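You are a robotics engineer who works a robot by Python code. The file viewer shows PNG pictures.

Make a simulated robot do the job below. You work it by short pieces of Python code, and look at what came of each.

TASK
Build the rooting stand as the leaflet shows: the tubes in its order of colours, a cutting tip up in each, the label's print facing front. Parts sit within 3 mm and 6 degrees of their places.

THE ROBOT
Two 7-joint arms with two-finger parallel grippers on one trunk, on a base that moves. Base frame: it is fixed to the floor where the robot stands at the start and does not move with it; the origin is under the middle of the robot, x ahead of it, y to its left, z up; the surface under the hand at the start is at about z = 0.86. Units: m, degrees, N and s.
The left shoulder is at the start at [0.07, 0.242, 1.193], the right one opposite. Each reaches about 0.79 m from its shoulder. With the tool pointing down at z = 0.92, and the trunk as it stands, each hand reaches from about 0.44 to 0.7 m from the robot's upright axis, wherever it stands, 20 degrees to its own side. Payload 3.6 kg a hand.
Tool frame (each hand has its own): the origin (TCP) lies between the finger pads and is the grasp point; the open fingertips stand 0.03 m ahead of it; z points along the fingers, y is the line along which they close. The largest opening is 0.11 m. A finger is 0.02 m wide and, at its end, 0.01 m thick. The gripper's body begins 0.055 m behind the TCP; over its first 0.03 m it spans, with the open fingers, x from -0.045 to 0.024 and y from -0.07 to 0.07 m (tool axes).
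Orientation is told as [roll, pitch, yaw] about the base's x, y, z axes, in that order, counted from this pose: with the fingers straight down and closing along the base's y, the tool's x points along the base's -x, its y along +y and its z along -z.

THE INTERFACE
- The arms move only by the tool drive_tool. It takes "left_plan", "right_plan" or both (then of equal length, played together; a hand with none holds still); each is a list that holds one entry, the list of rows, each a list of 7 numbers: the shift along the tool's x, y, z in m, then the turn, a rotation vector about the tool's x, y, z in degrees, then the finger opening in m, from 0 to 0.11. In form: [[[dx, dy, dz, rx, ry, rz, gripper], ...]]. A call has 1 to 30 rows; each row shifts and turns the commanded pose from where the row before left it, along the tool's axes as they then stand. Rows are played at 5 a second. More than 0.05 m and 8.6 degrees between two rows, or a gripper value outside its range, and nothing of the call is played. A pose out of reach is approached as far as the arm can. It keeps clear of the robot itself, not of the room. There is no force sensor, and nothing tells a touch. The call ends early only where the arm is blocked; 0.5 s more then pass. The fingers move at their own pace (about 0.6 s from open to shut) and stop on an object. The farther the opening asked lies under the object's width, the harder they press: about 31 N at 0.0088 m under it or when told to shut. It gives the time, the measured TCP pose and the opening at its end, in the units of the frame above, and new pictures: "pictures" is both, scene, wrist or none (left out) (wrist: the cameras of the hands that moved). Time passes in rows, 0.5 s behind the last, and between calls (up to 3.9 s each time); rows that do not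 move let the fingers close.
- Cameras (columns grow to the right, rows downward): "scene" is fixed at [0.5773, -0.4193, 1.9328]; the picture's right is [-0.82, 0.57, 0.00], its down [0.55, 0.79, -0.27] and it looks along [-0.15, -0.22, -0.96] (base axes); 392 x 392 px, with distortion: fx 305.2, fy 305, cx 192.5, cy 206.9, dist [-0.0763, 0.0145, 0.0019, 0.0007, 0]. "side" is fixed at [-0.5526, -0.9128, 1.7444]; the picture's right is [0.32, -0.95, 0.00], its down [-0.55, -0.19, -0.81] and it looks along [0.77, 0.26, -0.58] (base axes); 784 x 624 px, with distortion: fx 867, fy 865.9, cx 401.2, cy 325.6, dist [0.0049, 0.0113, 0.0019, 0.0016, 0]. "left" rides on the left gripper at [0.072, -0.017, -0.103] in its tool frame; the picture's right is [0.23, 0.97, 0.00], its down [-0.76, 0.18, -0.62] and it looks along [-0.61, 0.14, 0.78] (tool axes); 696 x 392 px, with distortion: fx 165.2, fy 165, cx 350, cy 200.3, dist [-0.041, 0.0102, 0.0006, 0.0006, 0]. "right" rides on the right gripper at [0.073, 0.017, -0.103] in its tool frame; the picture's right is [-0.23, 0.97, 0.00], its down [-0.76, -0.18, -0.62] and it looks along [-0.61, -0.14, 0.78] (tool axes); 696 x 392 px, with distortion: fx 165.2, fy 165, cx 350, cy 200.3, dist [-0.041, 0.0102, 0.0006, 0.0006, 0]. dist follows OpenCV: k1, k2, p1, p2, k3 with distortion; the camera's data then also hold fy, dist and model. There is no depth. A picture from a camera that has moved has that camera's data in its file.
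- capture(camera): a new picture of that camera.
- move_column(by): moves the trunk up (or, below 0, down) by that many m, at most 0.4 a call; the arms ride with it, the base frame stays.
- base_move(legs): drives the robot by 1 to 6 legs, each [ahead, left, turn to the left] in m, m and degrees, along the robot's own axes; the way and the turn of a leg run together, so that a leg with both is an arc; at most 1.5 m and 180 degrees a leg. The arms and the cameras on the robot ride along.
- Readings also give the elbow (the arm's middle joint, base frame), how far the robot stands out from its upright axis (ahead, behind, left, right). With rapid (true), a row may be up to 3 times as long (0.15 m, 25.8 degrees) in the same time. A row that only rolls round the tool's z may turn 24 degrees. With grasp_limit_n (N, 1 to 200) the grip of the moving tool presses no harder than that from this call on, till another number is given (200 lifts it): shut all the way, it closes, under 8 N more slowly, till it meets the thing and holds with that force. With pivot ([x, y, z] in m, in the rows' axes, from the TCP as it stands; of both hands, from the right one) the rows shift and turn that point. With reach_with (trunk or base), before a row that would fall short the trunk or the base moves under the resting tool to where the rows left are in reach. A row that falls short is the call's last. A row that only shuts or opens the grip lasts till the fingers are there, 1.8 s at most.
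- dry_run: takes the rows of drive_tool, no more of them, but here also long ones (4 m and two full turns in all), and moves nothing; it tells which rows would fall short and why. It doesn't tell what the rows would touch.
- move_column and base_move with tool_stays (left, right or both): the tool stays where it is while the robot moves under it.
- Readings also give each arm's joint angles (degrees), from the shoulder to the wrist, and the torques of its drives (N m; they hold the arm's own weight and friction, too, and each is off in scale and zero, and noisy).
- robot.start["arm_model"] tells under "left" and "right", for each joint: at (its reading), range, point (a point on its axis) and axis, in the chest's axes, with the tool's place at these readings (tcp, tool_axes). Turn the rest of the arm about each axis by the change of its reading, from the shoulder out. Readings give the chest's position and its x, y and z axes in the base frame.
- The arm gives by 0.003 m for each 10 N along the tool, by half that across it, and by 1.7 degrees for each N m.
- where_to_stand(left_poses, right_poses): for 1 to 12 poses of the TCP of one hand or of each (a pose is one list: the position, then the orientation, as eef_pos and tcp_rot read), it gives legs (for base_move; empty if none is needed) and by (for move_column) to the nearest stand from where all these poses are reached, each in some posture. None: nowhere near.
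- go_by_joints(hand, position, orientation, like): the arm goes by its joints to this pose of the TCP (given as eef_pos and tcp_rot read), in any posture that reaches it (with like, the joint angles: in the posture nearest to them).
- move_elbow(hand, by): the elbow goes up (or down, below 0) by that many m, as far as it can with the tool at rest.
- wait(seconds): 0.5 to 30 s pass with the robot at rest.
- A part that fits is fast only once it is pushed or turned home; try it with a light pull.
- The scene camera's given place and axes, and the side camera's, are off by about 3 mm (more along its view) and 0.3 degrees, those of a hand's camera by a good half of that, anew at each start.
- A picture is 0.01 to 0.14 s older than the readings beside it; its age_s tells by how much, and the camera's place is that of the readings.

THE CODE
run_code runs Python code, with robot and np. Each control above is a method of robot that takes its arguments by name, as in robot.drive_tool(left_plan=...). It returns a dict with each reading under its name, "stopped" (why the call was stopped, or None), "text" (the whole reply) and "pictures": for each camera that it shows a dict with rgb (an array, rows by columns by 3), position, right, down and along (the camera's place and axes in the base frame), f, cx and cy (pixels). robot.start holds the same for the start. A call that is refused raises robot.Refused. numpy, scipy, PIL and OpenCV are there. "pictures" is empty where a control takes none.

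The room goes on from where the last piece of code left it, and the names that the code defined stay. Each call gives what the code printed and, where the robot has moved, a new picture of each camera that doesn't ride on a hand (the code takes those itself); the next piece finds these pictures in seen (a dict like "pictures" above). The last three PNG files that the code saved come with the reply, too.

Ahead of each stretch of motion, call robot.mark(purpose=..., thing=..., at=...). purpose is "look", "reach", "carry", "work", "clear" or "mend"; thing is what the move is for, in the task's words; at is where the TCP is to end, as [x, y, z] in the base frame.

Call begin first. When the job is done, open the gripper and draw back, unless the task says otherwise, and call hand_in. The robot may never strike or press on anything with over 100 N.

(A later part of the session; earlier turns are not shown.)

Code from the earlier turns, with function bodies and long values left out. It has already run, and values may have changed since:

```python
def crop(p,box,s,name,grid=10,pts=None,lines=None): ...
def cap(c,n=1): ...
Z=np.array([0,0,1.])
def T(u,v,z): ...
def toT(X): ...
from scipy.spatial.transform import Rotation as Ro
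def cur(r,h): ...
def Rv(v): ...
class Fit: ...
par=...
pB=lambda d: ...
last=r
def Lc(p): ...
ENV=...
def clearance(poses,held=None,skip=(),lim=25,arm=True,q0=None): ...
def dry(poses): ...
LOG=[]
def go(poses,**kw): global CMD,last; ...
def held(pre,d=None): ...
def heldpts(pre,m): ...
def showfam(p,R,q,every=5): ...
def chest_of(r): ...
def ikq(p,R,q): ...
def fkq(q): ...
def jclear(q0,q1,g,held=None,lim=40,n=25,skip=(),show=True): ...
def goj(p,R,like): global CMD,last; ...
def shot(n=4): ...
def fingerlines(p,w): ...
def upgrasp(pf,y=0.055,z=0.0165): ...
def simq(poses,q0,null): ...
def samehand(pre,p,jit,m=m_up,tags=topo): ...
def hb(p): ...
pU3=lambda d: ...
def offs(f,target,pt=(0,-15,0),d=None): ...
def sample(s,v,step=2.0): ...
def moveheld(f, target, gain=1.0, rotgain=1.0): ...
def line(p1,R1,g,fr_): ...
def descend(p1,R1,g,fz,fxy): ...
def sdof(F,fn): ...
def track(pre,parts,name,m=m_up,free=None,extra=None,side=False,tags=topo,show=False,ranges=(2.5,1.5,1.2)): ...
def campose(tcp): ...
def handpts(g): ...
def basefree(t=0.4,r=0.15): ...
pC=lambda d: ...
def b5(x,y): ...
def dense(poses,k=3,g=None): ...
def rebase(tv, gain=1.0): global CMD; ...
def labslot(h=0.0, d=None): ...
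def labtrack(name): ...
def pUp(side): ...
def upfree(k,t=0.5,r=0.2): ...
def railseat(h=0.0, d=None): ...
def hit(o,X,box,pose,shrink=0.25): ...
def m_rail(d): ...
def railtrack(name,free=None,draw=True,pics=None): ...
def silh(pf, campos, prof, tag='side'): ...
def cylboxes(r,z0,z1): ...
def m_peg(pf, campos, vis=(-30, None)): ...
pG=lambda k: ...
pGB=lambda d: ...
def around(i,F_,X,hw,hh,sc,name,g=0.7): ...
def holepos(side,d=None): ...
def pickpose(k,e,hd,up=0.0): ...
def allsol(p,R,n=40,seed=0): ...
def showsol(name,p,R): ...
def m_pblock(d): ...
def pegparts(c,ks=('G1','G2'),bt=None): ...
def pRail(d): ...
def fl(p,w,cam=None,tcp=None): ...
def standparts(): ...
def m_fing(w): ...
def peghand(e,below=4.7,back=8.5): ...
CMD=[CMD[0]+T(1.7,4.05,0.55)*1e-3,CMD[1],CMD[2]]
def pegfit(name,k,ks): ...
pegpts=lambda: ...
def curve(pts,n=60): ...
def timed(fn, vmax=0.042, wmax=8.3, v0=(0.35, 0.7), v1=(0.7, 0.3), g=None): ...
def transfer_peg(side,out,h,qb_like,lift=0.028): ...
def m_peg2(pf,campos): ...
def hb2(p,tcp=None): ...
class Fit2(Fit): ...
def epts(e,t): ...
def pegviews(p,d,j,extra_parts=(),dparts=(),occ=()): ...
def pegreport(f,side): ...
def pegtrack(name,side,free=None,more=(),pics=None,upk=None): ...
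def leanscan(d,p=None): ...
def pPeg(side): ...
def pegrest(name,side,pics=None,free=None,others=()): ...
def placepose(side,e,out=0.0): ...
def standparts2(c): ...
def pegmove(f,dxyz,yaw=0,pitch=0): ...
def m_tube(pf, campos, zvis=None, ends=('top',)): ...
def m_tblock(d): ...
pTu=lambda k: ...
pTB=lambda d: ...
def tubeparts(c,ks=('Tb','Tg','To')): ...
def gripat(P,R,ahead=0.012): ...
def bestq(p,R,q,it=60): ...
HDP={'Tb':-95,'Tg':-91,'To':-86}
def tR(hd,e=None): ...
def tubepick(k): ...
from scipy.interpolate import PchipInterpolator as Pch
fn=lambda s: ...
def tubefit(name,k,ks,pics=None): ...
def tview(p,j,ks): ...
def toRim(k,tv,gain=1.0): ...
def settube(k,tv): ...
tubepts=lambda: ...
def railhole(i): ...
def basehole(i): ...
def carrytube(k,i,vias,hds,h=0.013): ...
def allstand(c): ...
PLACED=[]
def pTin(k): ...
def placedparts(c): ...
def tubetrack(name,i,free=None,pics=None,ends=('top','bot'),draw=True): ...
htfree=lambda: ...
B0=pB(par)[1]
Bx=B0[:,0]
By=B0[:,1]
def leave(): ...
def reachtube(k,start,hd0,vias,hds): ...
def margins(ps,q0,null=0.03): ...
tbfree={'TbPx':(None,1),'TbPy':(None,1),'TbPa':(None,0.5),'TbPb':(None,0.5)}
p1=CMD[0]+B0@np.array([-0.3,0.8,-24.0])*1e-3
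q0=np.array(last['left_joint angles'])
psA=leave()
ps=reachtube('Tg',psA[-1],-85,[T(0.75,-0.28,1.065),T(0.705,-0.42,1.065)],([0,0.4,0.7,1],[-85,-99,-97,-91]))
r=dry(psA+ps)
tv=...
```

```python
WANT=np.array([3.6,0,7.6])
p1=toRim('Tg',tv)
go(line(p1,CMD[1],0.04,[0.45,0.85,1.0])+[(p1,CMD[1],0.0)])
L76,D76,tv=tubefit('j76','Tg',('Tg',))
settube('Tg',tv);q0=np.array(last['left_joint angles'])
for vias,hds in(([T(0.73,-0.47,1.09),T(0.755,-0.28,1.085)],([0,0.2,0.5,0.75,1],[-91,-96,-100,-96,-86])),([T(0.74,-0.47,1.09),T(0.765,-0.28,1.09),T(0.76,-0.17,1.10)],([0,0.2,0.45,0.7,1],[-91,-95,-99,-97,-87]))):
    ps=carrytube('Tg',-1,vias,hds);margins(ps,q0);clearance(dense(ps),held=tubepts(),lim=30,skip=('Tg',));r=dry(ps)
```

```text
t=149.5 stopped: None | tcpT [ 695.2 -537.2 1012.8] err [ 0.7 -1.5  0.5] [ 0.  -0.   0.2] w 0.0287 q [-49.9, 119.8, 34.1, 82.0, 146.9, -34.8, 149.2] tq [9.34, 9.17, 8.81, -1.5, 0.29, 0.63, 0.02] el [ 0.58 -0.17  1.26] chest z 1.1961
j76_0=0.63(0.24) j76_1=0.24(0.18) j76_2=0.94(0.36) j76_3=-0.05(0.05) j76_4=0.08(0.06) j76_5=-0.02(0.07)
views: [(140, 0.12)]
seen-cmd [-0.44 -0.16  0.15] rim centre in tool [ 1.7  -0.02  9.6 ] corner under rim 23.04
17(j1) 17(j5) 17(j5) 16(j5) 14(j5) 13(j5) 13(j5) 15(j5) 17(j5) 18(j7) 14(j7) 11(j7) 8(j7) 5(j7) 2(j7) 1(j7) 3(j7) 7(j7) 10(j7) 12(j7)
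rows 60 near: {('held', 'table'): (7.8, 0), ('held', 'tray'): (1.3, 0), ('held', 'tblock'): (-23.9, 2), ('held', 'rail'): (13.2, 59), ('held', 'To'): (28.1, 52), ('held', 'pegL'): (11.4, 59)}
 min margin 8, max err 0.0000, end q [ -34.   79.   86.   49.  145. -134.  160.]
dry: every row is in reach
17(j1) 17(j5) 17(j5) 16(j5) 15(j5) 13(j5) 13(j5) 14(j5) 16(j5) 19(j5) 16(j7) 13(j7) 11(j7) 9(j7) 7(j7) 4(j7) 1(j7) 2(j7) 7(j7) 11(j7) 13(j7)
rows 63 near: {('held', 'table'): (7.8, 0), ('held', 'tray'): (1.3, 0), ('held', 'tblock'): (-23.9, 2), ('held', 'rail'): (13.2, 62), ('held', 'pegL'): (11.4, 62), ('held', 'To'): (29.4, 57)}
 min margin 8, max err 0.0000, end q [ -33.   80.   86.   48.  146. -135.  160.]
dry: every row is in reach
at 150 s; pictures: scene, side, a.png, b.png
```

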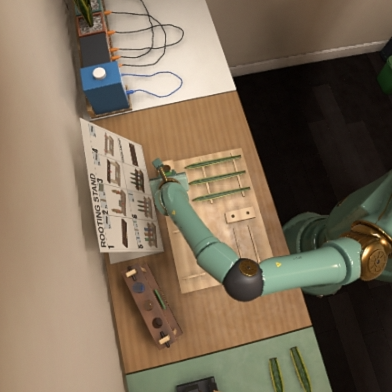

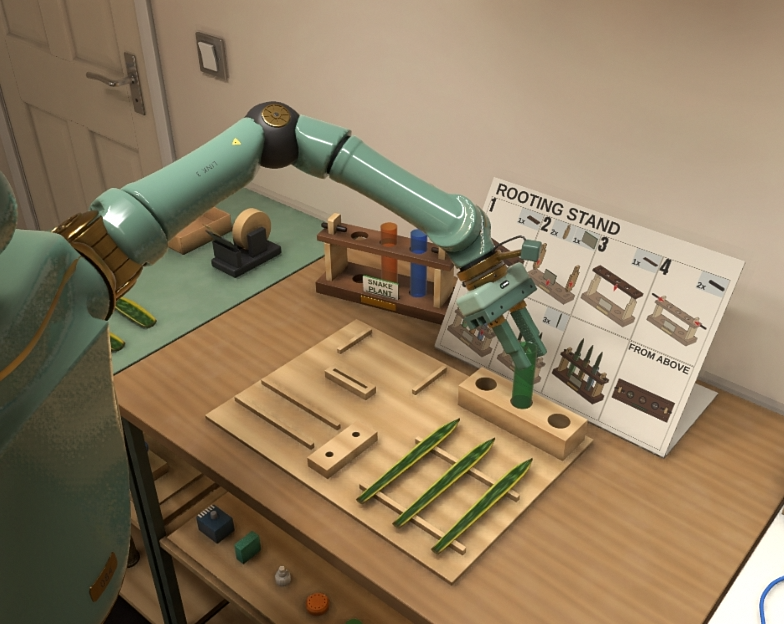

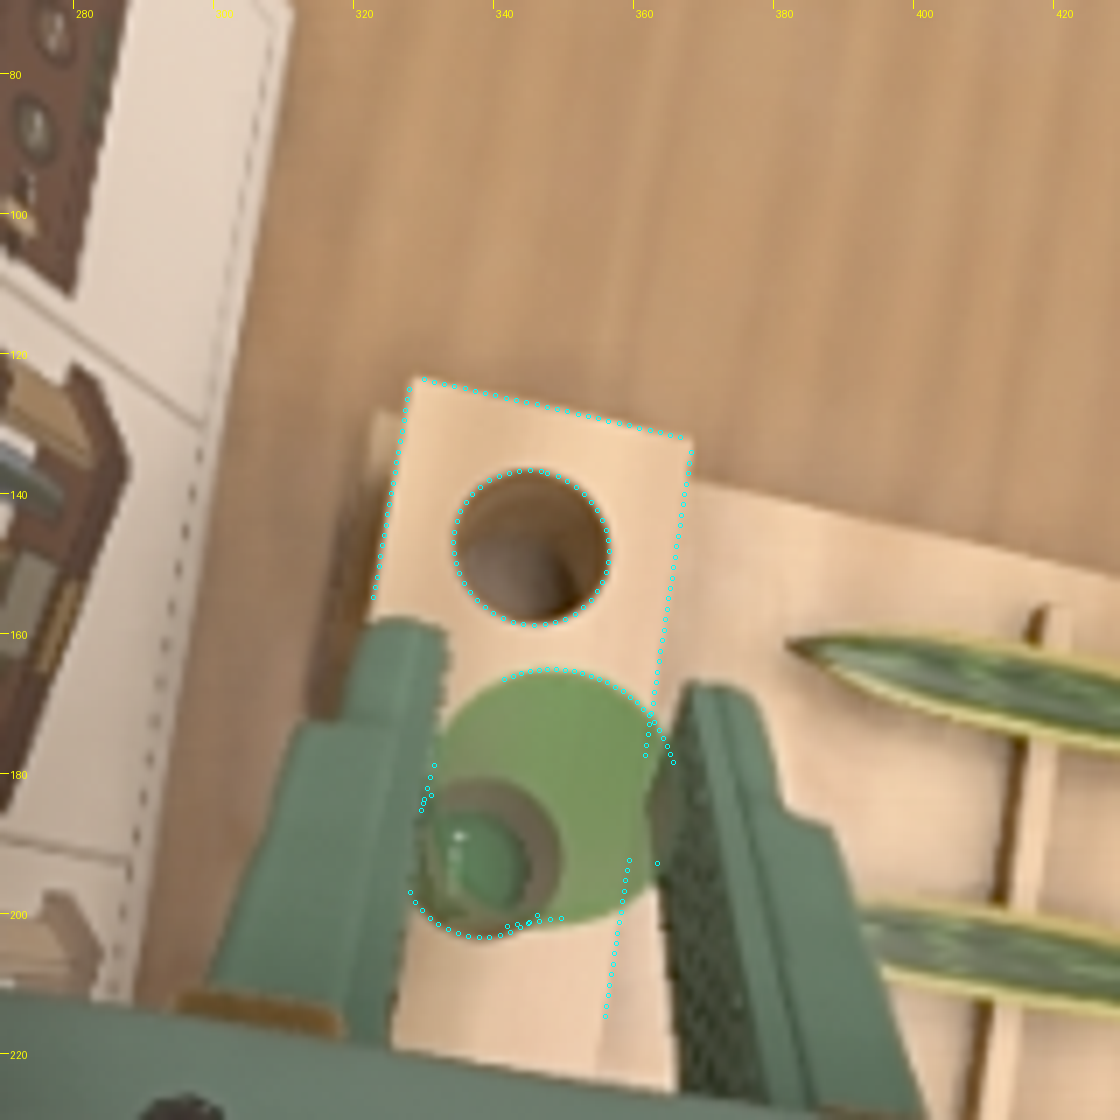

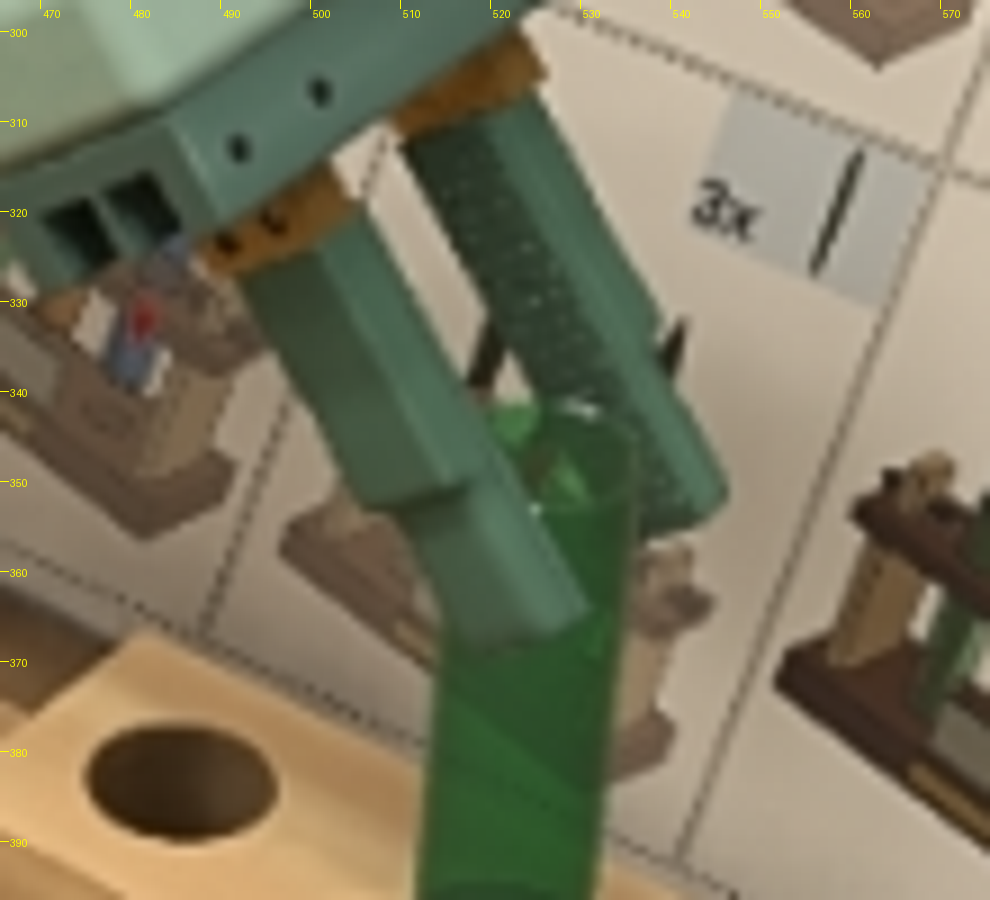

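```python
import inspect
q0=last['left_joint angles']
vias=[T(.74,-.47,1.09),T(.765,-.28,1.09),T(.76,-.17,1.10)]
for hds in [([0,.2,.45,.7,1],[-91,-95,-99,-97,-87]),([0,.2,.45,.8,1],[-91,-95,-100,-99,-88]),([0,.2,.45,.8,1],[-91,-95,-101,-102,-92])]:
    ps=carrytube('Tg',-1,vias,hds);print(hds);margins(ps,q0);clearance(ps,held=tubepts(),skip=('Tg','tblock'),lim=20)
    pe=ps[-1];down=[(pe[0]-Z*z,pe[1],0.0) for z in(0.03,0.06,0.09,0.122)]
    margins(ps+down,q0);clearance(down,skip=('Tg',),lim=20,arm=False)
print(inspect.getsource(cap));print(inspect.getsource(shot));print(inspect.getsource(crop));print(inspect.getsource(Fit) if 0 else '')
print({k:round(v,2) for k,v in par.items() if k[:2] in('Tb','To','Tg','HT') or k in('tL','Tz','hp')})
```

```text
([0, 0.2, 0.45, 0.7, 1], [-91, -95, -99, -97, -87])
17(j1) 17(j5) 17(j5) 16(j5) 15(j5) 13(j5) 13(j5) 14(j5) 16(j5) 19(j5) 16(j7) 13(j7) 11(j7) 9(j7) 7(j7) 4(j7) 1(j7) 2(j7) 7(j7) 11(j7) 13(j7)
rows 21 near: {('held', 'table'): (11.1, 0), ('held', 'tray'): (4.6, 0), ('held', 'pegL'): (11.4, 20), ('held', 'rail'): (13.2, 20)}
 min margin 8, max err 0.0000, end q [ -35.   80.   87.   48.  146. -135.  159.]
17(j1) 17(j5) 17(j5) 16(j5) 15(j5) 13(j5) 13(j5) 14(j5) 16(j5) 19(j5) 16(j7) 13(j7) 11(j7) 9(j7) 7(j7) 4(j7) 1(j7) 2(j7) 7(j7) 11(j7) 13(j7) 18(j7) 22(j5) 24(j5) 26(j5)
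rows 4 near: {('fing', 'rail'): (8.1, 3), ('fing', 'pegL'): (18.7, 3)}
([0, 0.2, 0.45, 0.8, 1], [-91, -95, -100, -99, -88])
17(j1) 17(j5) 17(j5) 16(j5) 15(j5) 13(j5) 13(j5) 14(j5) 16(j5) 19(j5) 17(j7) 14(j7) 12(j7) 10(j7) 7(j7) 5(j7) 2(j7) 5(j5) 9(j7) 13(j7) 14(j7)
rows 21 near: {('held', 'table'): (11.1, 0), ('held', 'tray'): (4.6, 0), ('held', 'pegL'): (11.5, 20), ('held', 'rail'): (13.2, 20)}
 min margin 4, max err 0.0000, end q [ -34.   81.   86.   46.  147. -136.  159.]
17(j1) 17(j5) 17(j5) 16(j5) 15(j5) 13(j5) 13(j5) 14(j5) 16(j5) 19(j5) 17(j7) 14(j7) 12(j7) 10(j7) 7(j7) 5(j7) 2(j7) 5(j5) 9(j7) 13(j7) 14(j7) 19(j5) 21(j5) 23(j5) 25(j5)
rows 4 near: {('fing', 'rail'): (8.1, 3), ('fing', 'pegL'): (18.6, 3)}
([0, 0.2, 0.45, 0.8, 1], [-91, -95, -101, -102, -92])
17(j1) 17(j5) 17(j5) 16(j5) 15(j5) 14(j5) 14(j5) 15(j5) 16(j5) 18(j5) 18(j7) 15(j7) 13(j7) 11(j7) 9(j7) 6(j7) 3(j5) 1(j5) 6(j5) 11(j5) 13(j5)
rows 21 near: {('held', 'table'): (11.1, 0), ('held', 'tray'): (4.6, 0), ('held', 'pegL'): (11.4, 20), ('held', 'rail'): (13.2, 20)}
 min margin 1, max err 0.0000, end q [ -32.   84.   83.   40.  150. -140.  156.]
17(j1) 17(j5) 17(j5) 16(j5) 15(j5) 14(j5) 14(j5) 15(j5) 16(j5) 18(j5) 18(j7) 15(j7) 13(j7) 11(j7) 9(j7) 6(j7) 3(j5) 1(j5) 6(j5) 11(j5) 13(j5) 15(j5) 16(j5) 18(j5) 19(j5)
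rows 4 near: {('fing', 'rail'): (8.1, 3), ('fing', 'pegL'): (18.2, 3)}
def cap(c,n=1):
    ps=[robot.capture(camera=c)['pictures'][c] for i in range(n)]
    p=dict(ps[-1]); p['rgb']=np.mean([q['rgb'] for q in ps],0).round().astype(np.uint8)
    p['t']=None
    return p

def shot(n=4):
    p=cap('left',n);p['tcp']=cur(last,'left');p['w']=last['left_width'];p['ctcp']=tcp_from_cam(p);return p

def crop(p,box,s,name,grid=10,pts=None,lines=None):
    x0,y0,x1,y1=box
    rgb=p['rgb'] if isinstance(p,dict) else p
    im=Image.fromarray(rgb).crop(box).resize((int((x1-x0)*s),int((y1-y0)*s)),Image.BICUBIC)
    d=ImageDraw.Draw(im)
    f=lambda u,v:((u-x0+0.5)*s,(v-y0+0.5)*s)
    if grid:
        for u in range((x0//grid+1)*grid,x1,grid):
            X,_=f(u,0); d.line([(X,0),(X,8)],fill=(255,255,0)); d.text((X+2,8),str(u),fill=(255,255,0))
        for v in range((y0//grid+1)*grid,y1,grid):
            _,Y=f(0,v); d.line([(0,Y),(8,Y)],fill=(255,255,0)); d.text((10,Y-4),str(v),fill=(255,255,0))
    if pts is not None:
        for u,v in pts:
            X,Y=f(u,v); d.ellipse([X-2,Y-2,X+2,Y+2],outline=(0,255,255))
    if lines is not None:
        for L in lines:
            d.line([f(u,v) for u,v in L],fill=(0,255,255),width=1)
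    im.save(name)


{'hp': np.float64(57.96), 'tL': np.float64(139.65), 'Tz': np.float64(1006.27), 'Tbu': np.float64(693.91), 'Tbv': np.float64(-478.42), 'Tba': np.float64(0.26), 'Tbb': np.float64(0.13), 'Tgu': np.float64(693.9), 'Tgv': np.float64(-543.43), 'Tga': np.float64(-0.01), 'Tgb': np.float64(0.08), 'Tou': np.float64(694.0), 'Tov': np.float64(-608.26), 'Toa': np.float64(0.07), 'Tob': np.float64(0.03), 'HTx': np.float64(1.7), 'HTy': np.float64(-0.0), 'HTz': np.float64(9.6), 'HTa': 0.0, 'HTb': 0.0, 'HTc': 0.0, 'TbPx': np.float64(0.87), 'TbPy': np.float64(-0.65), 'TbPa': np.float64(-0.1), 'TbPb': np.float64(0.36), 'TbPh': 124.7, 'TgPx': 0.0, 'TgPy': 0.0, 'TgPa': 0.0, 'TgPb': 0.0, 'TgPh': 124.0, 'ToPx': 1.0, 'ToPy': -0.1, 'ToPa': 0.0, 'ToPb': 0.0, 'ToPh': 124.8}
at 150 s; pictures: none, as the robot has not moved
```

```python
def mm_(ps,q0,null=0.03):
    out=[];q=q0
    for p in ps:
        q,m,e,_=simq([p],q,null);out.append(m)
    return out,q
for vias in ([T(.74,-.47,1.09),T(.765,-.28,1.09),T(.76,-.17,1.10)],[T(.73,-.47,1.09),T(.745,-.30,1.09),T(.75,-.20,1.10)],[T(.73,-.47,1.08),T(.75,-.32,1.08),T(.755,-.22,1.09)],[T(.74,-.47,1.09),T(.775,-.30,1.09),T(.775,-.20,1.11)]):
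  for hds in [([0,.2,.45,.8,1],[-91,-95,-100,-99,-88]),([0,.3,.6,1],[-91,-96,-100,-90])]:
    ps=carrytube('Tg',-1,vias,hds);m,q=mm_(ps,q0);print([toT(v).round(3) for v in vias],hds,m,q)
print(toT(railhole(-1)),toT(By))
for p in ps:print(toT(p[0]).round(3),end=' ')
```

```text
[array([ 0.74, -0.47,  1.09]), array([ 0.765, -0.28 ,  1.09 ]), array([ 0.76, -0.17,  1.1 ])] ([0, 0.2, 0.45, 0.8, 1], [-91, -95, -100, -99, -88]) [17, 17, 17, 16, 15, 13, 13, 14, 16, 19, 17, 14, 12, 10, 7, 5, 2, 5, 9, 13, 14] [ -35.   81.   86.   46.  147. -136.  158.]
[array([ 0.74, -0.47,  1.09]), array([ 0.765, -0.28 ,  1.09 ]), array([ 0.76, -0.17,  1.1 ])] ([0, 0.3, 0.6, 1], [-91, -96, -100, -90]) [17, 17, 17, 16, 15, 14, 14, 15, 18, 18, 14, 12, 10, 9, 8, 5, 2, 3, 9, 13, 15] [ -35.   82.   86.   43.  149. -138.  157.]
[array([ 0.73, -0.47,  1.09]), array([ 0.745, -0.3  ,  1.09 ]), array([ 0.75, -0.2 ,  1.1 ])] ([0, 0.2, 0.45, 0.8, 1], [-91, -95, -100, -99, -88]) [17, 17, 17, 16, 15, 14, 15, 17, 19, 16, 12, 10, 8, 6, 5, 3, 3, 5, 10, 13, 14] [ -36.   81.   87.   46.  147. -135.  158.]
[array([ 0.73, -0.47,  1.09]), array([ 0.745, -0.3  ,  1.09 ]), array([ 0.75, -0.2 ,  1.1 ])] ([0, 0.3, 0.6, 1], [-91, -96, -100, -90]) [17, 17, 17, 16, 15, 15, 16, 17, 17, 13, 9, 8, 7, 6, 5, 3, 2, 4, 9, 13, 15] [ -36.   82.   86.   43.  149. -137.  157.]
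[array([ 0.73, -0.47,  1.08]), array([ 0.75, -0.32,  1.08]), array([ 0.755, -0.22 ,  1.09 ])] ([0, 0.2, 0.45, 0.8, 1], [-91, -95, -100, -99, -88]) [17, 17, 17, 16, 15, 14, 15, 16, 18, 19, 16, 13, 11, 9, 6, 4, 3, 5, 10, 13, 14] [ -35.   81.   86.   46.  147. -136.  158.]
[array([ 0.73, -0.47,  1.08]), array([ 0.75, -0.32,  1.08]), array([ 0.755, -0.22 ,  1.09 ])] ([0, 0.3, 0.6, 1], [-91, -96, -100, -90]) [17, 17, 17, 16, 15, 15, 16, 17, 20, 16, 13, 11, 10, 9, 7, 4, 3, 5, 9, 13, 15] [ -36.   82.   86.   43.  149. -137.  157.]
[array([ 0.74, -0.47,  1.09]), array([ 0.775, -0.3  ,  1.09 ]), array([ 0.775, -0.2  ,  1.11 ])] ([0, 0.2, 0.45, 0.8, 1], [-91, -95, -100, -99, -88]) [17, 17, 17, 16, 15, 13, 13, 13, 14, 15, 17, 19, 16, 12, 8, 4, 1, 3, 8, 12, 13] [ -32.   81.   84.   46.  146. -137.  159.]
[array([ 0.74, -0.47,  1.09]), array([ 0.775, -0.3  ,  1.09 ]), array([ 0.775, -0.2  ,  1.11 ])] ([0, 0.3, 0.6, 1], [-91, -96, -100, -90]) [17, 17, 17, 16, 15, 14, 14, 14, 16, 18, 19, 16, 14, 12, 9, 4, 0, 2, 8, 13, 15] [ -32.   82.   84.   43.  148. -138.  157.]
[ 0.8183 -0.1019  0.9742] [0.9618 0.2736 0.    ]
[ 0.694 -0.536  1.017] [ 0.694 -0.536  1.03 ] [ 0.694 -0.536  1.049] [ 0.694 -0.536  1.07 ] [ 0.699 -0.528  1.091] [ 0.715 -0.499  1.1  ] [ 0.729 -0.468  1.099] [ 0.741 -0.436  1.098] [ 0.75  -0.404  1.097] [ 0.758 -0.371  1.097] [ 0.765 -0.337  1.098] [ 0.77  -0.304  1.099] [ 0.774 -0.27   1.103] [ 0.775 -0.237  1.108] [ 0.773 -0.203  1.116] [ 0.767 -0.171  1.125] [ 0.763 -0.139  1.136] [ 0.778 -0.112  1.143] [ 0.799 -0.101  1.142] [ 0.813 -0.096  1.137] [ 0.818 -0.094  1.133]
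at 150 s; pictures: none, as the robot has not moved
```

```python
def carrytube2(k,i,vias,hds,es,h=0.013):
    t,Rh=held('HT');p0=CMD[0]+CMD[1]@t+Z*0.058
    pe=railhole(i)+Z*(0.14+h)
    cv=curve([p0,p0+Z*0.035]+vias+[pe-By*0.075+Z*0.012,pe-By*0.012+Z*0.012,pe])
    R00=CMD[1]@tR(HDP[k]).T;hf=Pch(*hds);ef=Pch(*es)
    def fn(s):
        R=Rv(Ro.from_matrix(R00).as_rotvec()*(1-s))@tR(float(hf(s)),float(ef(s)));return cv(s)-R@t,R
    return [(CMD[0]+Z*z,CMD[1],0.0) for z in(0.005,0.018,0.037,0.058)]+timed(fn,vmax=0.036,v0=(0.7,),v1=(0.7,0.45,0.2),g=0.0)
vias=[T(.74,-.47,1.09),T(.765,-.28,1.09),T(.76,-.17,1.10)]
for hds in [([0,.2,.45,.8,1],[-91,-95,-100,-99,-88]),([0,.2,.45,.7,1],[-91,-95,-99,-97,-87])]:
  for de in(-6,0,6):
    ps=carrytube2('Tg',-1,vias,hds,([0,.2,.6,.9,1],[49,49,49+de,49+de*.2,49]));m,q=mm_(ps,q0);print(hds,de,m,q)
```

```text
([0, 0.2, 0.45, 0.8, 1], [-91, -95, -100, -99, -88]) -6 [17, 17, 17, 16, 15, 13, 13, 14, 16, 19, 18, 16, 14, 13, 11, 8, 4, 4, 10, 13, 14] [ -35.   81.   86.   46.  147. -136.  158.]
([0, 0.2, 0.45, 0.8, 1], [-91, -95, -100, -99, -88]) 0 [17, 17, 17, 16, 15, 13, 13, 14, 16, 19, 17, 14, 12, 10, 7, 5, 2, 5, 9, 13, 14] [ -35.   81.   86.   46.  147. -136.  158.]
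([0, 0.2, 0.45, 0.8, 1], [-91, -95, -100, -99, -88]) 6 [17, 17, 17, 16, 15, 13, 13, 14, 16, 19, 16, 13, 10, 7, 4, 1, 0, 4, 9, 13, 14] [ -35.   81.   86.   46.  147. -136.  158.]
([0, 0.2, 0.45, 0.7, 1], [-91, -95, -99, -97, -87]) -6 [17, 17, 17, 16, 15, 13, 13, 14, 16, 19, 17, 15, 13, 12, 11, 8, 5, 4, 8, 12, 13] [ -36.   80.   87.   48.  146. -134.  159.]
([0, 0.2, 0.45, 0.7, 1], [-91, -95, -99, -97, -87]) 0 [17, 17, 17, 16, 15, 13, 13, 14, 16, 19, 16, 13, 11, 9, 7, 4, 1, 2, 7, 11, 13] [ -34.   80.   86.   48.  146. -135.  159.]
([0, 0.2, 0.45, 0.7, 1], [-91, -95, -99, -97, -87]) 6 [17, 17, 17, 16, 15, 13, 13, 14, 16, 19, 15, 12, 9, 6, 3, 0, 0, 2, 7, 11, 13] [ -36.   80.   87.   48.  146. -135.  159.]
at 150 s; pictures: none, as the robot has not moved
```

```python
ps=carrytube2('Tg',-1,vias,([0,.2,.45,.8,1],[-91,-95,-100,-99,-88]),([0,.2,.62,.92,1],[49,49,44,48.2,49]));print(mm_(ps,q0))
clearance(ps,held=tubepts(),skip=('Tg','tblock'),lim=22);print(dry(ps))
```

```text
([17, 17, 17, 16, 15, 13, 13, 14, 16, 19, 18, 15, 14, 12, 10, 8, 4, 4, 10, 13, 14], array([ -35.,   81.,   86.,   46.,  147., -136.,  158.]))
rows 21 near: {('held', 'table'): (11.1, 0), ('held', 'tray'): (4.6, 0), ('held', 'rail'): (13.2, 20), ('held', 'pegL'): (11.5, 20)}
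 min margin 4, max err 0.0000, end q [ -34.   81.   86.   46.  147. -136.  159.]
dry: every row is in reach
{'stopped': None, 'text': 'every row is in reach', 'every row is in reach': '', 'pictures': {}}
at 150 s; pictures: scene, side
```

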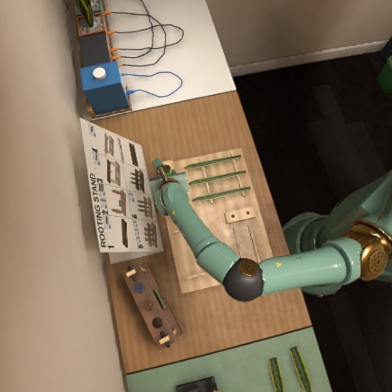

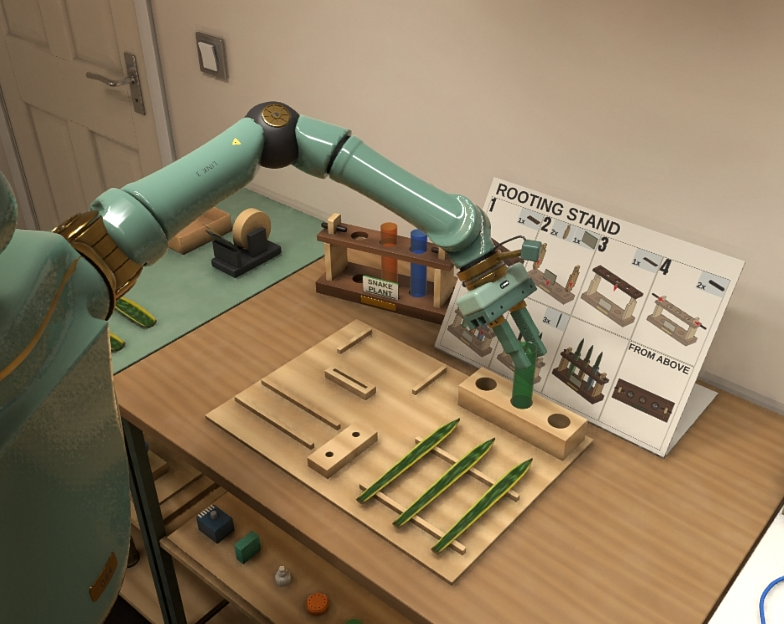

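```python
robot.mark(purpose='carry',thing='green tube',at=[float(x) for x in ps[-1][0]-Z*0.121])
r=go(ps)
F,f,L77,D77=tubetrack('t77',-1,{**htfree()})
```

```text
t=154.2 stopped: None | tcpT [ 816.7  -96.2 1134.2] err [-1.3 -1.8  0.9] [ 0.1  -0.15 -0.17] w 0.0287 q [-40.0, 80.3, 89.7, 47.3, 147.8, -134.7, 158.0] tq [1.69, 19.81, 6.2, 3.43, 0.69, 0.64, -0.01] el [0.54 0.01 1.18] chest z 1.1952
t77_0=1.05(0.35) t77_1=-1.86(0.31) t77_2=0.17(0.28) t77_3=-0.01(0.06) t77_4=0.13(0.07) t77_5=0.05(0.05) HTx=2.28(0.15) HTz=8.39(0.28) HTy=0.03(0.12) HTa=0.36(0.24) HTb=-0.27(0.18) HTc=0.31(0.26) [(317, 0.21), (790, 0.16)]
foot-railhole [ 0.18 -2.71 14.52] foot-basehole [  0.67  -3.21 106.44] axis at rail [ 0.12 -2.58] lean [ 0.23 -0.51] rim z 1128.3
seen-cmd [ 1.1  -3.98 -0.11] finger corner over rail 129.8
at 154 s; pictures: scene, side, a.png, b.png
```

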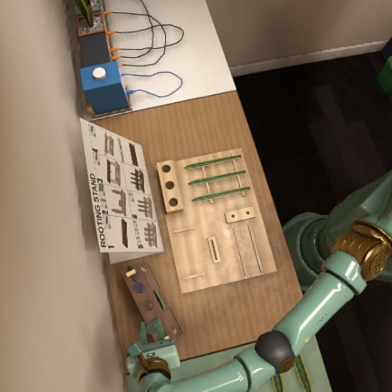

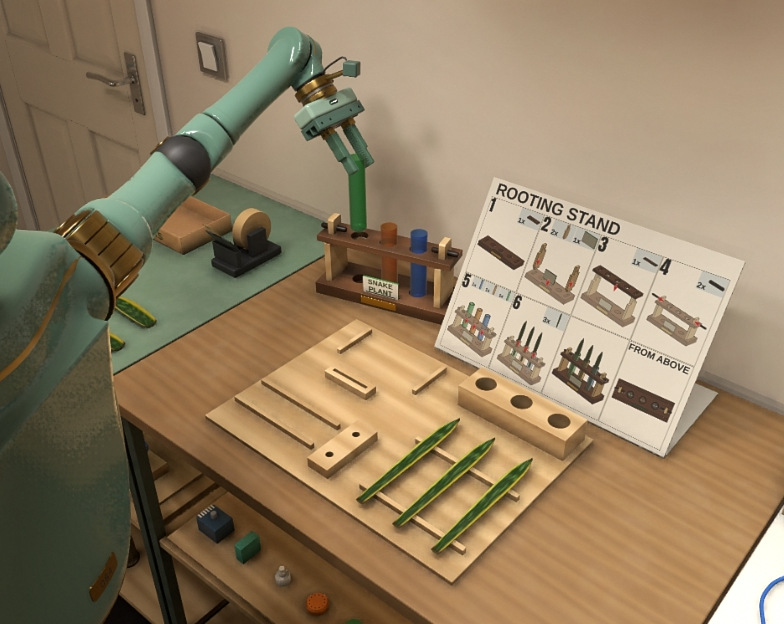

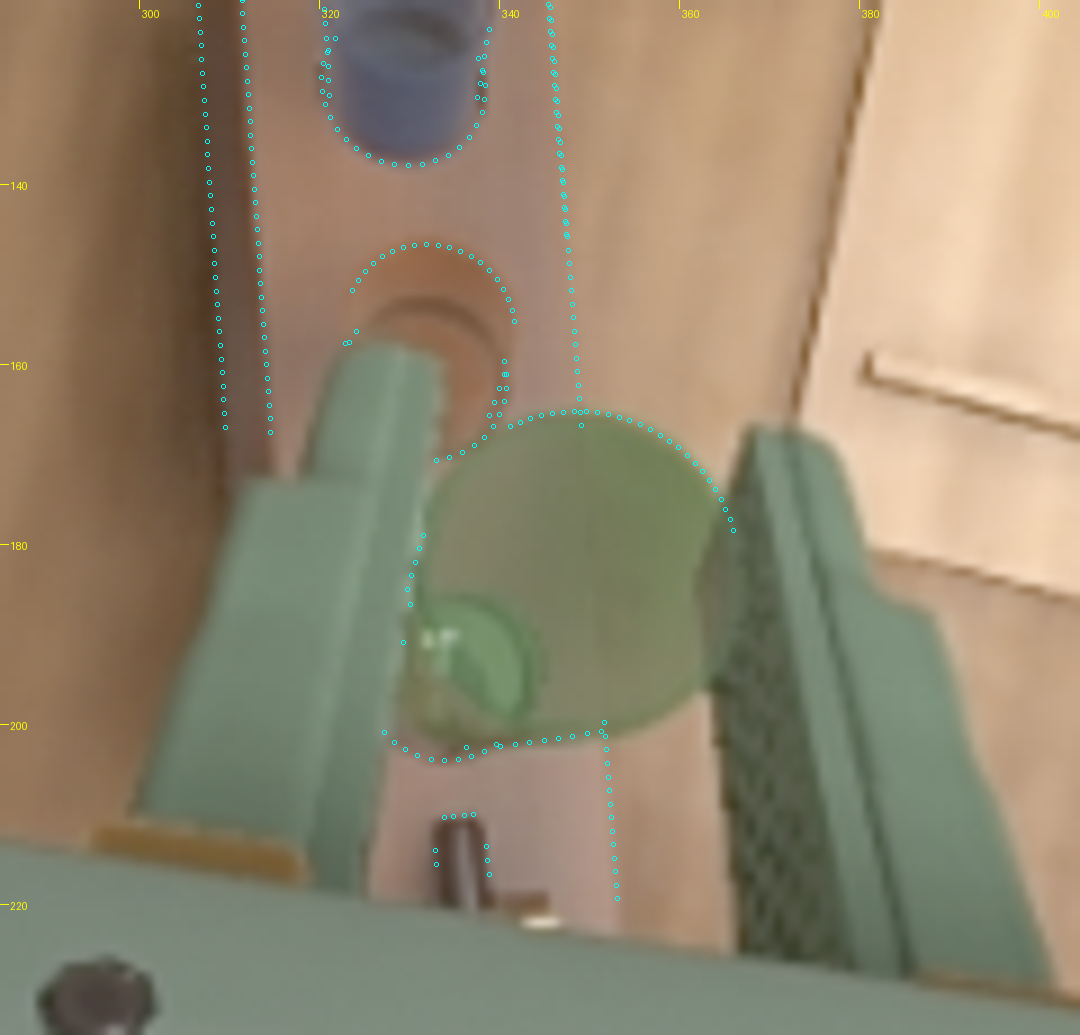

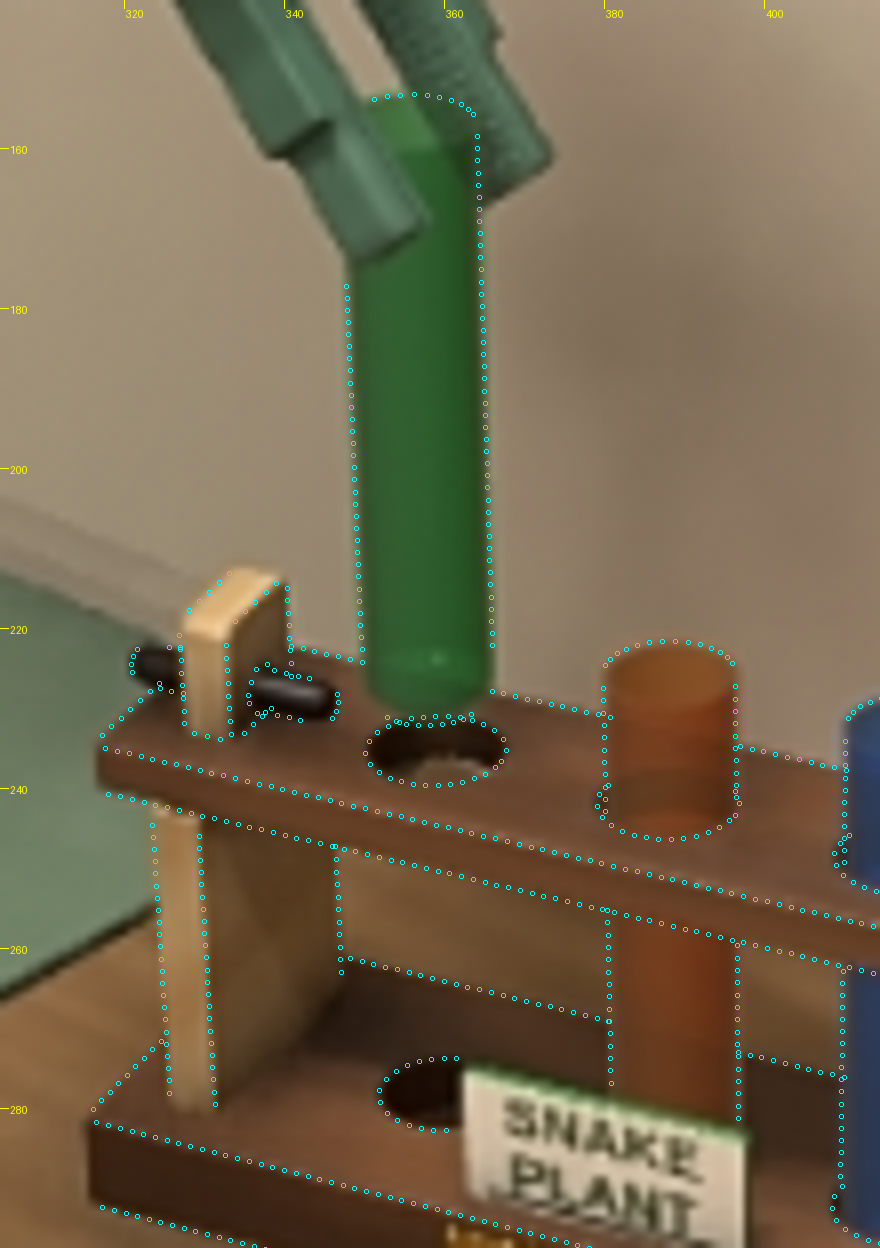

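```python
B=pB(par)[1]
for r_,c_ in LOG[-12:]:
    p_,R_=cur(r_,'left');print('%.1f'%r_['time_s'],(toT(c_[0])*1e3).round(1),'errB',(B.T@(p_-c_[0])*1e3).round(2),(B.T@np.degrees(Ro.from_matrix(R_@c_[1].T).as_rotvec())).round(2),r_['left_joint angles'])
```

```text
126.4 [ 850.3 -206.2 1020.4] errB [-1.97  0.28 -0.66] [-0.17 -0.07  0.07] [-25.2, 84.6, 35.6, 50.5, 149.2, -87.5, 133.9]
127.3 [ 850.3 -206.7 1009.6] errB [ 0.05 -0.66  3.64] [-0.18 -0.17  0.17] [-25.3, 85.2, 32.4, 49.9, 151.7, -85.4, 131.4]
128.6 [ 850.  -203.5 1049.3] errB [ 1.85 -0.07  0.07] [0.07 0.39 0.2 ] [-23.3, 84.6, 41.3, 51.2, 145.5, -93.4, 139.9]
131.6 [ 692.9 -592.6 1018.4] errB [ 2.12  1.16 -0.58] [-0.18  0.24  0.  ] [-56.0, 129.6, 37.9, 74.1, 145.9, -32.2, 158.2]
133.4 [ 693.9 -599.5 1012. ] errB [0.46 0.23 0.14] [ 0.2  -0.14  0.1 ] [-57.6, 130.6, 38.6, 72.7, 146.2, -31.5, 157.4]
138.8 [ 833.4 -149.  1133. ] errB [ 1.18  0.72 -0.27] [0.02 0.1  0.1 ] [-16.1, 82.6, 62.6, 49.4, 140.8, -123.2, 157.6]
140.9 [ 834.1 -149.  1035. ] errB [ 0.79 -0.11  0.13] [0.02 0.1  0.1 ] [-20.4, 74.8, 55.1, 53.1, 137.0, -107.6, 143.7]
142.6 [ 834.8 -148.5 1011. ] errB [0.83 0.58 1.33] [-0.02 -0.1  -0.1 ] [-18.6, 74.0, 50.2, 51.3, 136.9, -104.2, 139.4]
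143.9 [ 834.5 -145.2 1050.7] errB [1.26 0.66 0.66] [-0.02 -0.1   0.  ] [-20.7, 76.1, 57.5, 51.9, 137.9, -110.6, 145.6]
147.0 [ 694.2 -527.7 1018.4] errB [ 0.49  0.1  -1.98] [-0.23  0.28 -0.06] [-47.9, 118.6, 32.9, 83.1, 146.1, -35.8, 150.1]
149.5 [ 694.5 -535.7 1012.3] errB [1.63 0.25 0.53] [0.  0.  0.2] [-49.9, 119.8, 34.1, 82.0, 146.9, -34.8, 149.2]
154.2 [ 818.   -94.3 1133.3] errB [ 1.42 -1.76  0.89] [ 0.17  0.06 -0.17] [-40.0, 80.3, 89.7, 47.3, 147.8, -134.7, 158.0]
at 154 s; pictures: none, as the robot has not moved
```

```python
pt,Rt=f(par);foot=pt-Rt[:,2]*par['tL']*1e-3
dR=Rv(np.radians(-0.3)*Bx)   # top towards the back
print((B.T@dR@Rt[:,2]*57.3)[:2])
p1=foot+dR@(CMD[0]-foot)+By*0.002-Z*0.009
ps=descend(p1,dR@CMD[1],0.0,[0.4,0.8,1],[0.6,1,1]);r=go(ps)
F,f,L78,D78=tubetrack('t78',-1,{})
```

```text
[ 0.2283 -0.2103]
t=155.1 stopped: None | tcpT [ 820.6  -93.9 1124.8] err [-0.  -0.4  0.5] [ 0.19 -0.44 -0.17] w 0.0287 q [-39.8, 80.8, 87.6, 44.9, 147.3, -132.8, 154.6] tq [1.47, 19.94, 6.05, 3.72, 0.64, 0.72, 0.05] el [0.54 0.   1.18] chest z 1.1951
t78_0=1.01(0.35) t78_1=-0.78(0.27) t78_2=0.84(0.17) t78_3=-0.09(0.05) t78_4=0.11(0.07) t78_5=0.14(0.05) [(321, 0.22), (785, 0.16)]
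foot-railhole [-0.24  2.09  5.71] foot-basehole [ 0.25  1.59 97.63] axis at rail [-0.27  2.14] lean [ 0.27 -0.53] rim z 1119.5
seen-cmd [ 0.8  -1.98  0.11] finger corner over rail 121.0
at 155 s; pictures: scene, side, a.png, b.png
```

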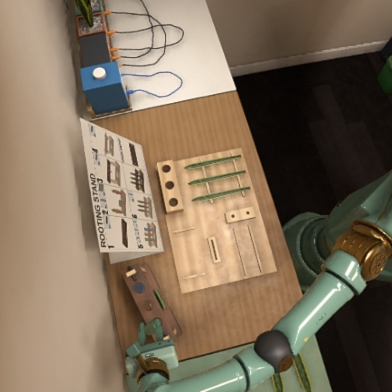

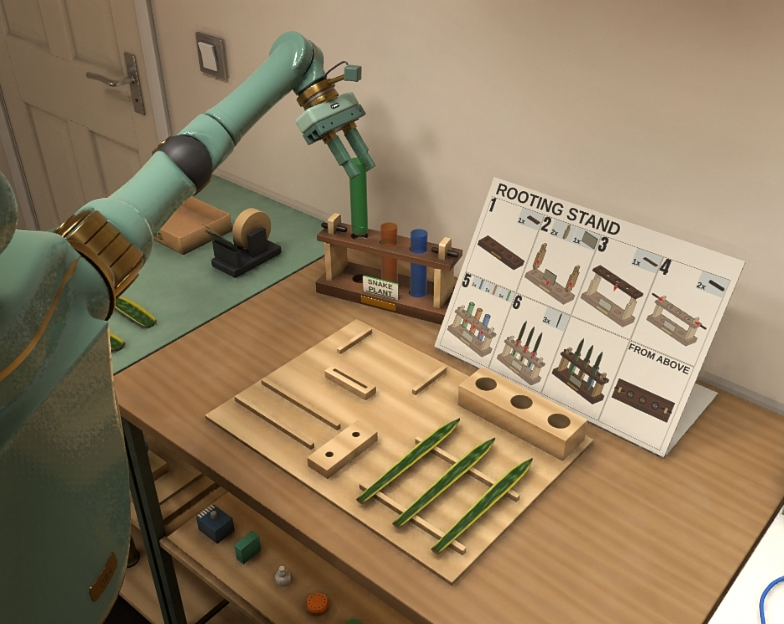

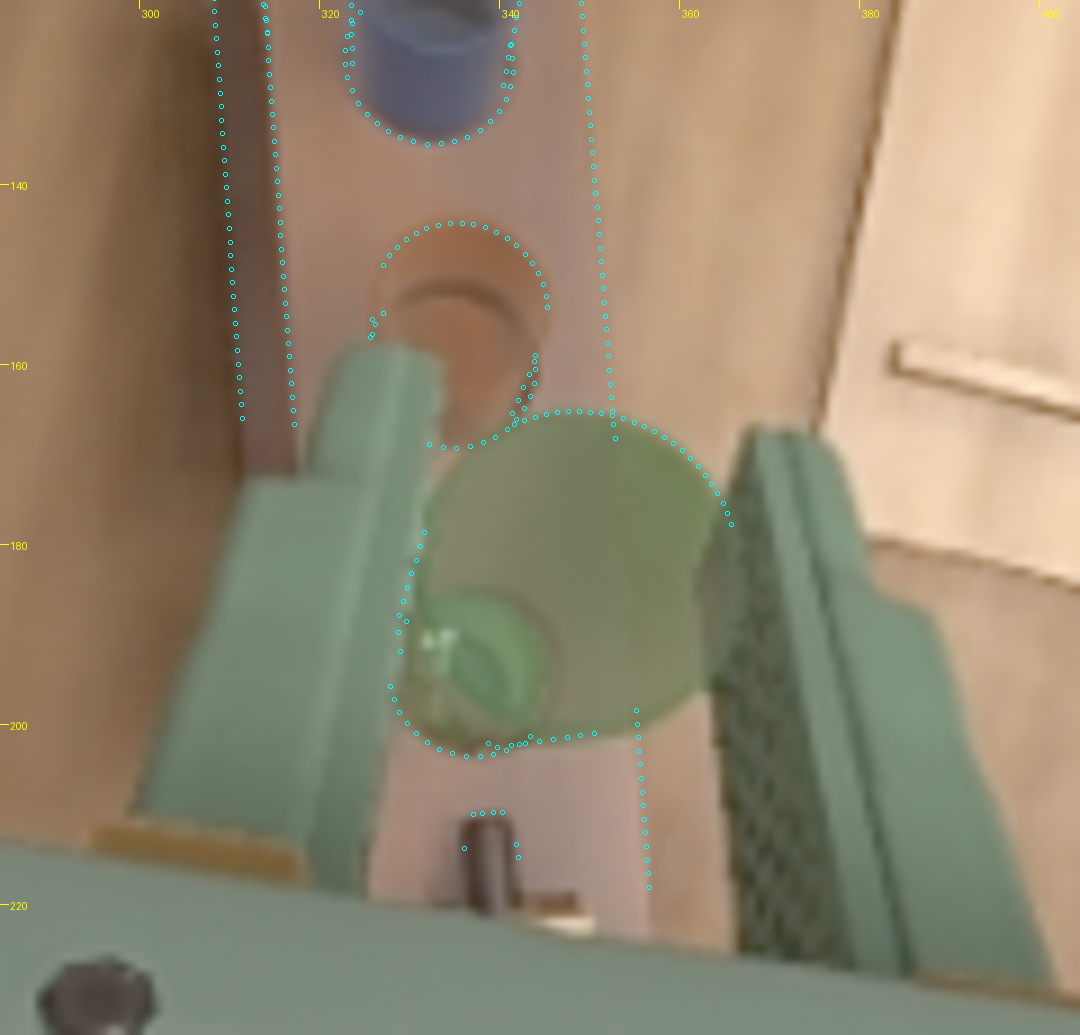

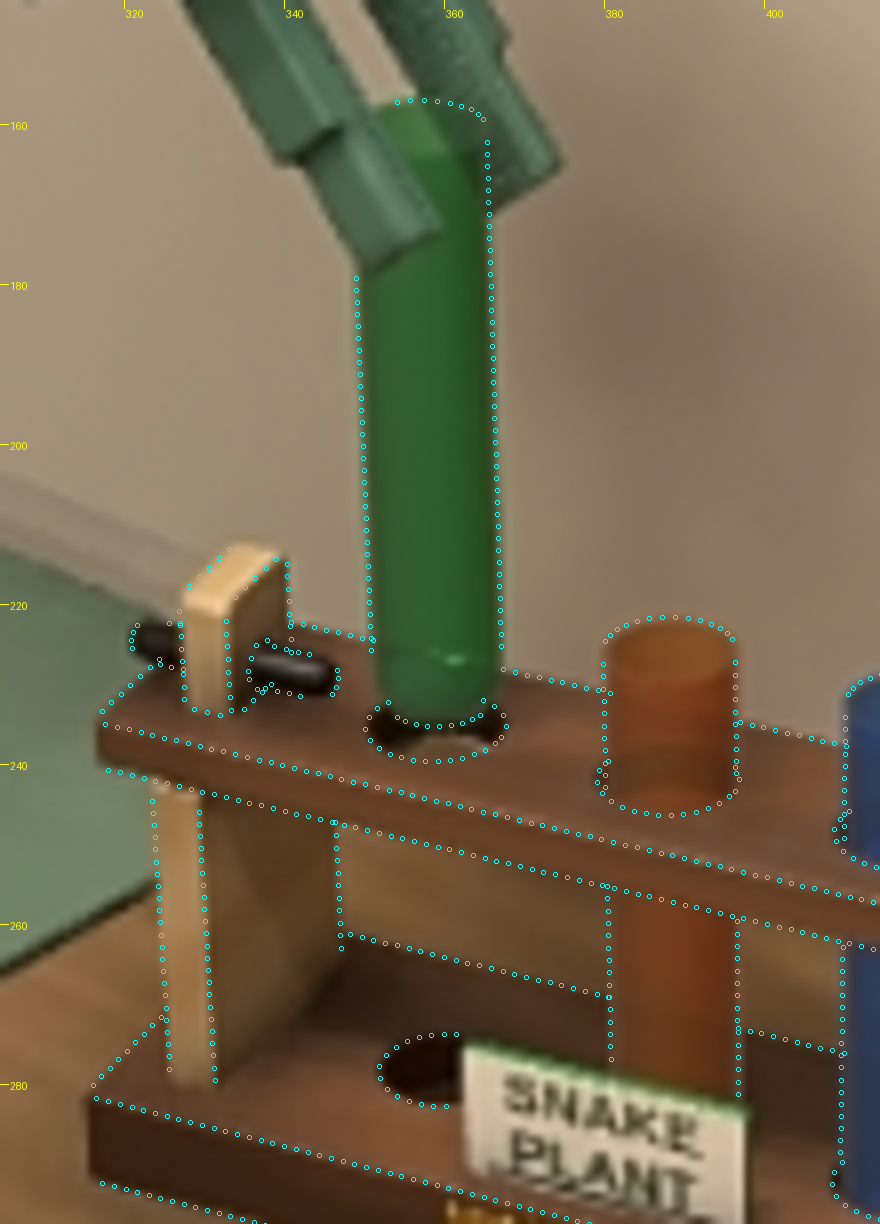

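```python
p1=CMD[0]-By*0.0015+Bx*0.0001-Z*0.089
ps=descend(p1,CMD[1],0.0,[0.03,0.09,0.2,0.38,0.6,0.8,0.94,1],[0.8,1,1,1,1,1,1,1]);r=go(ps)
F,f,L79,D79=tubetrack('t79',-1,{'HTx':(None,0.4),'HTz':(None,0.4),'HTb':(None,0.4)},ends=('top',))
```

```text
t=157.1 stopped: None | tcpT [ 817.5  -94.  1034.5] err [-1.7  0.1 -0.8] [-0.13  0.16 -0.19] w 0.0287 q [-36.1, 73.9, 69.3, 48.3, 144.8, -115.7, 138.8] tq [0.96, 19.69, 7.47, 3.3, 0.67, 0.5, 0.02] el [0.53 0.02 1.14] chest z 1.1951
t79_0=-0.12(0.24) t79_1=-0.83(0.21) t79_2=1.36(0.21) t79_3=-0.06(0.06) t79_4=0.06(0.07) t79_5=0.03(0.04) HTx=2.41(0.14) HTz=8.09(0.22) HTb=-1.17(0.16) [(482, 0.23), (737, 0.2)]
foot-railhole [ -2.55  -0.89 -84.6 ] foot-basehole [-2.06 -1.39  7.32] axis at rail [-1.32 -0.98] lean [ 0.84 -0.06] rim z 1029.2
seen-cmd [-0.17 -2.27 -1.58] finger corner over rail 30.4
at 157 s; pictures: scene, side, a.png, b.png
```

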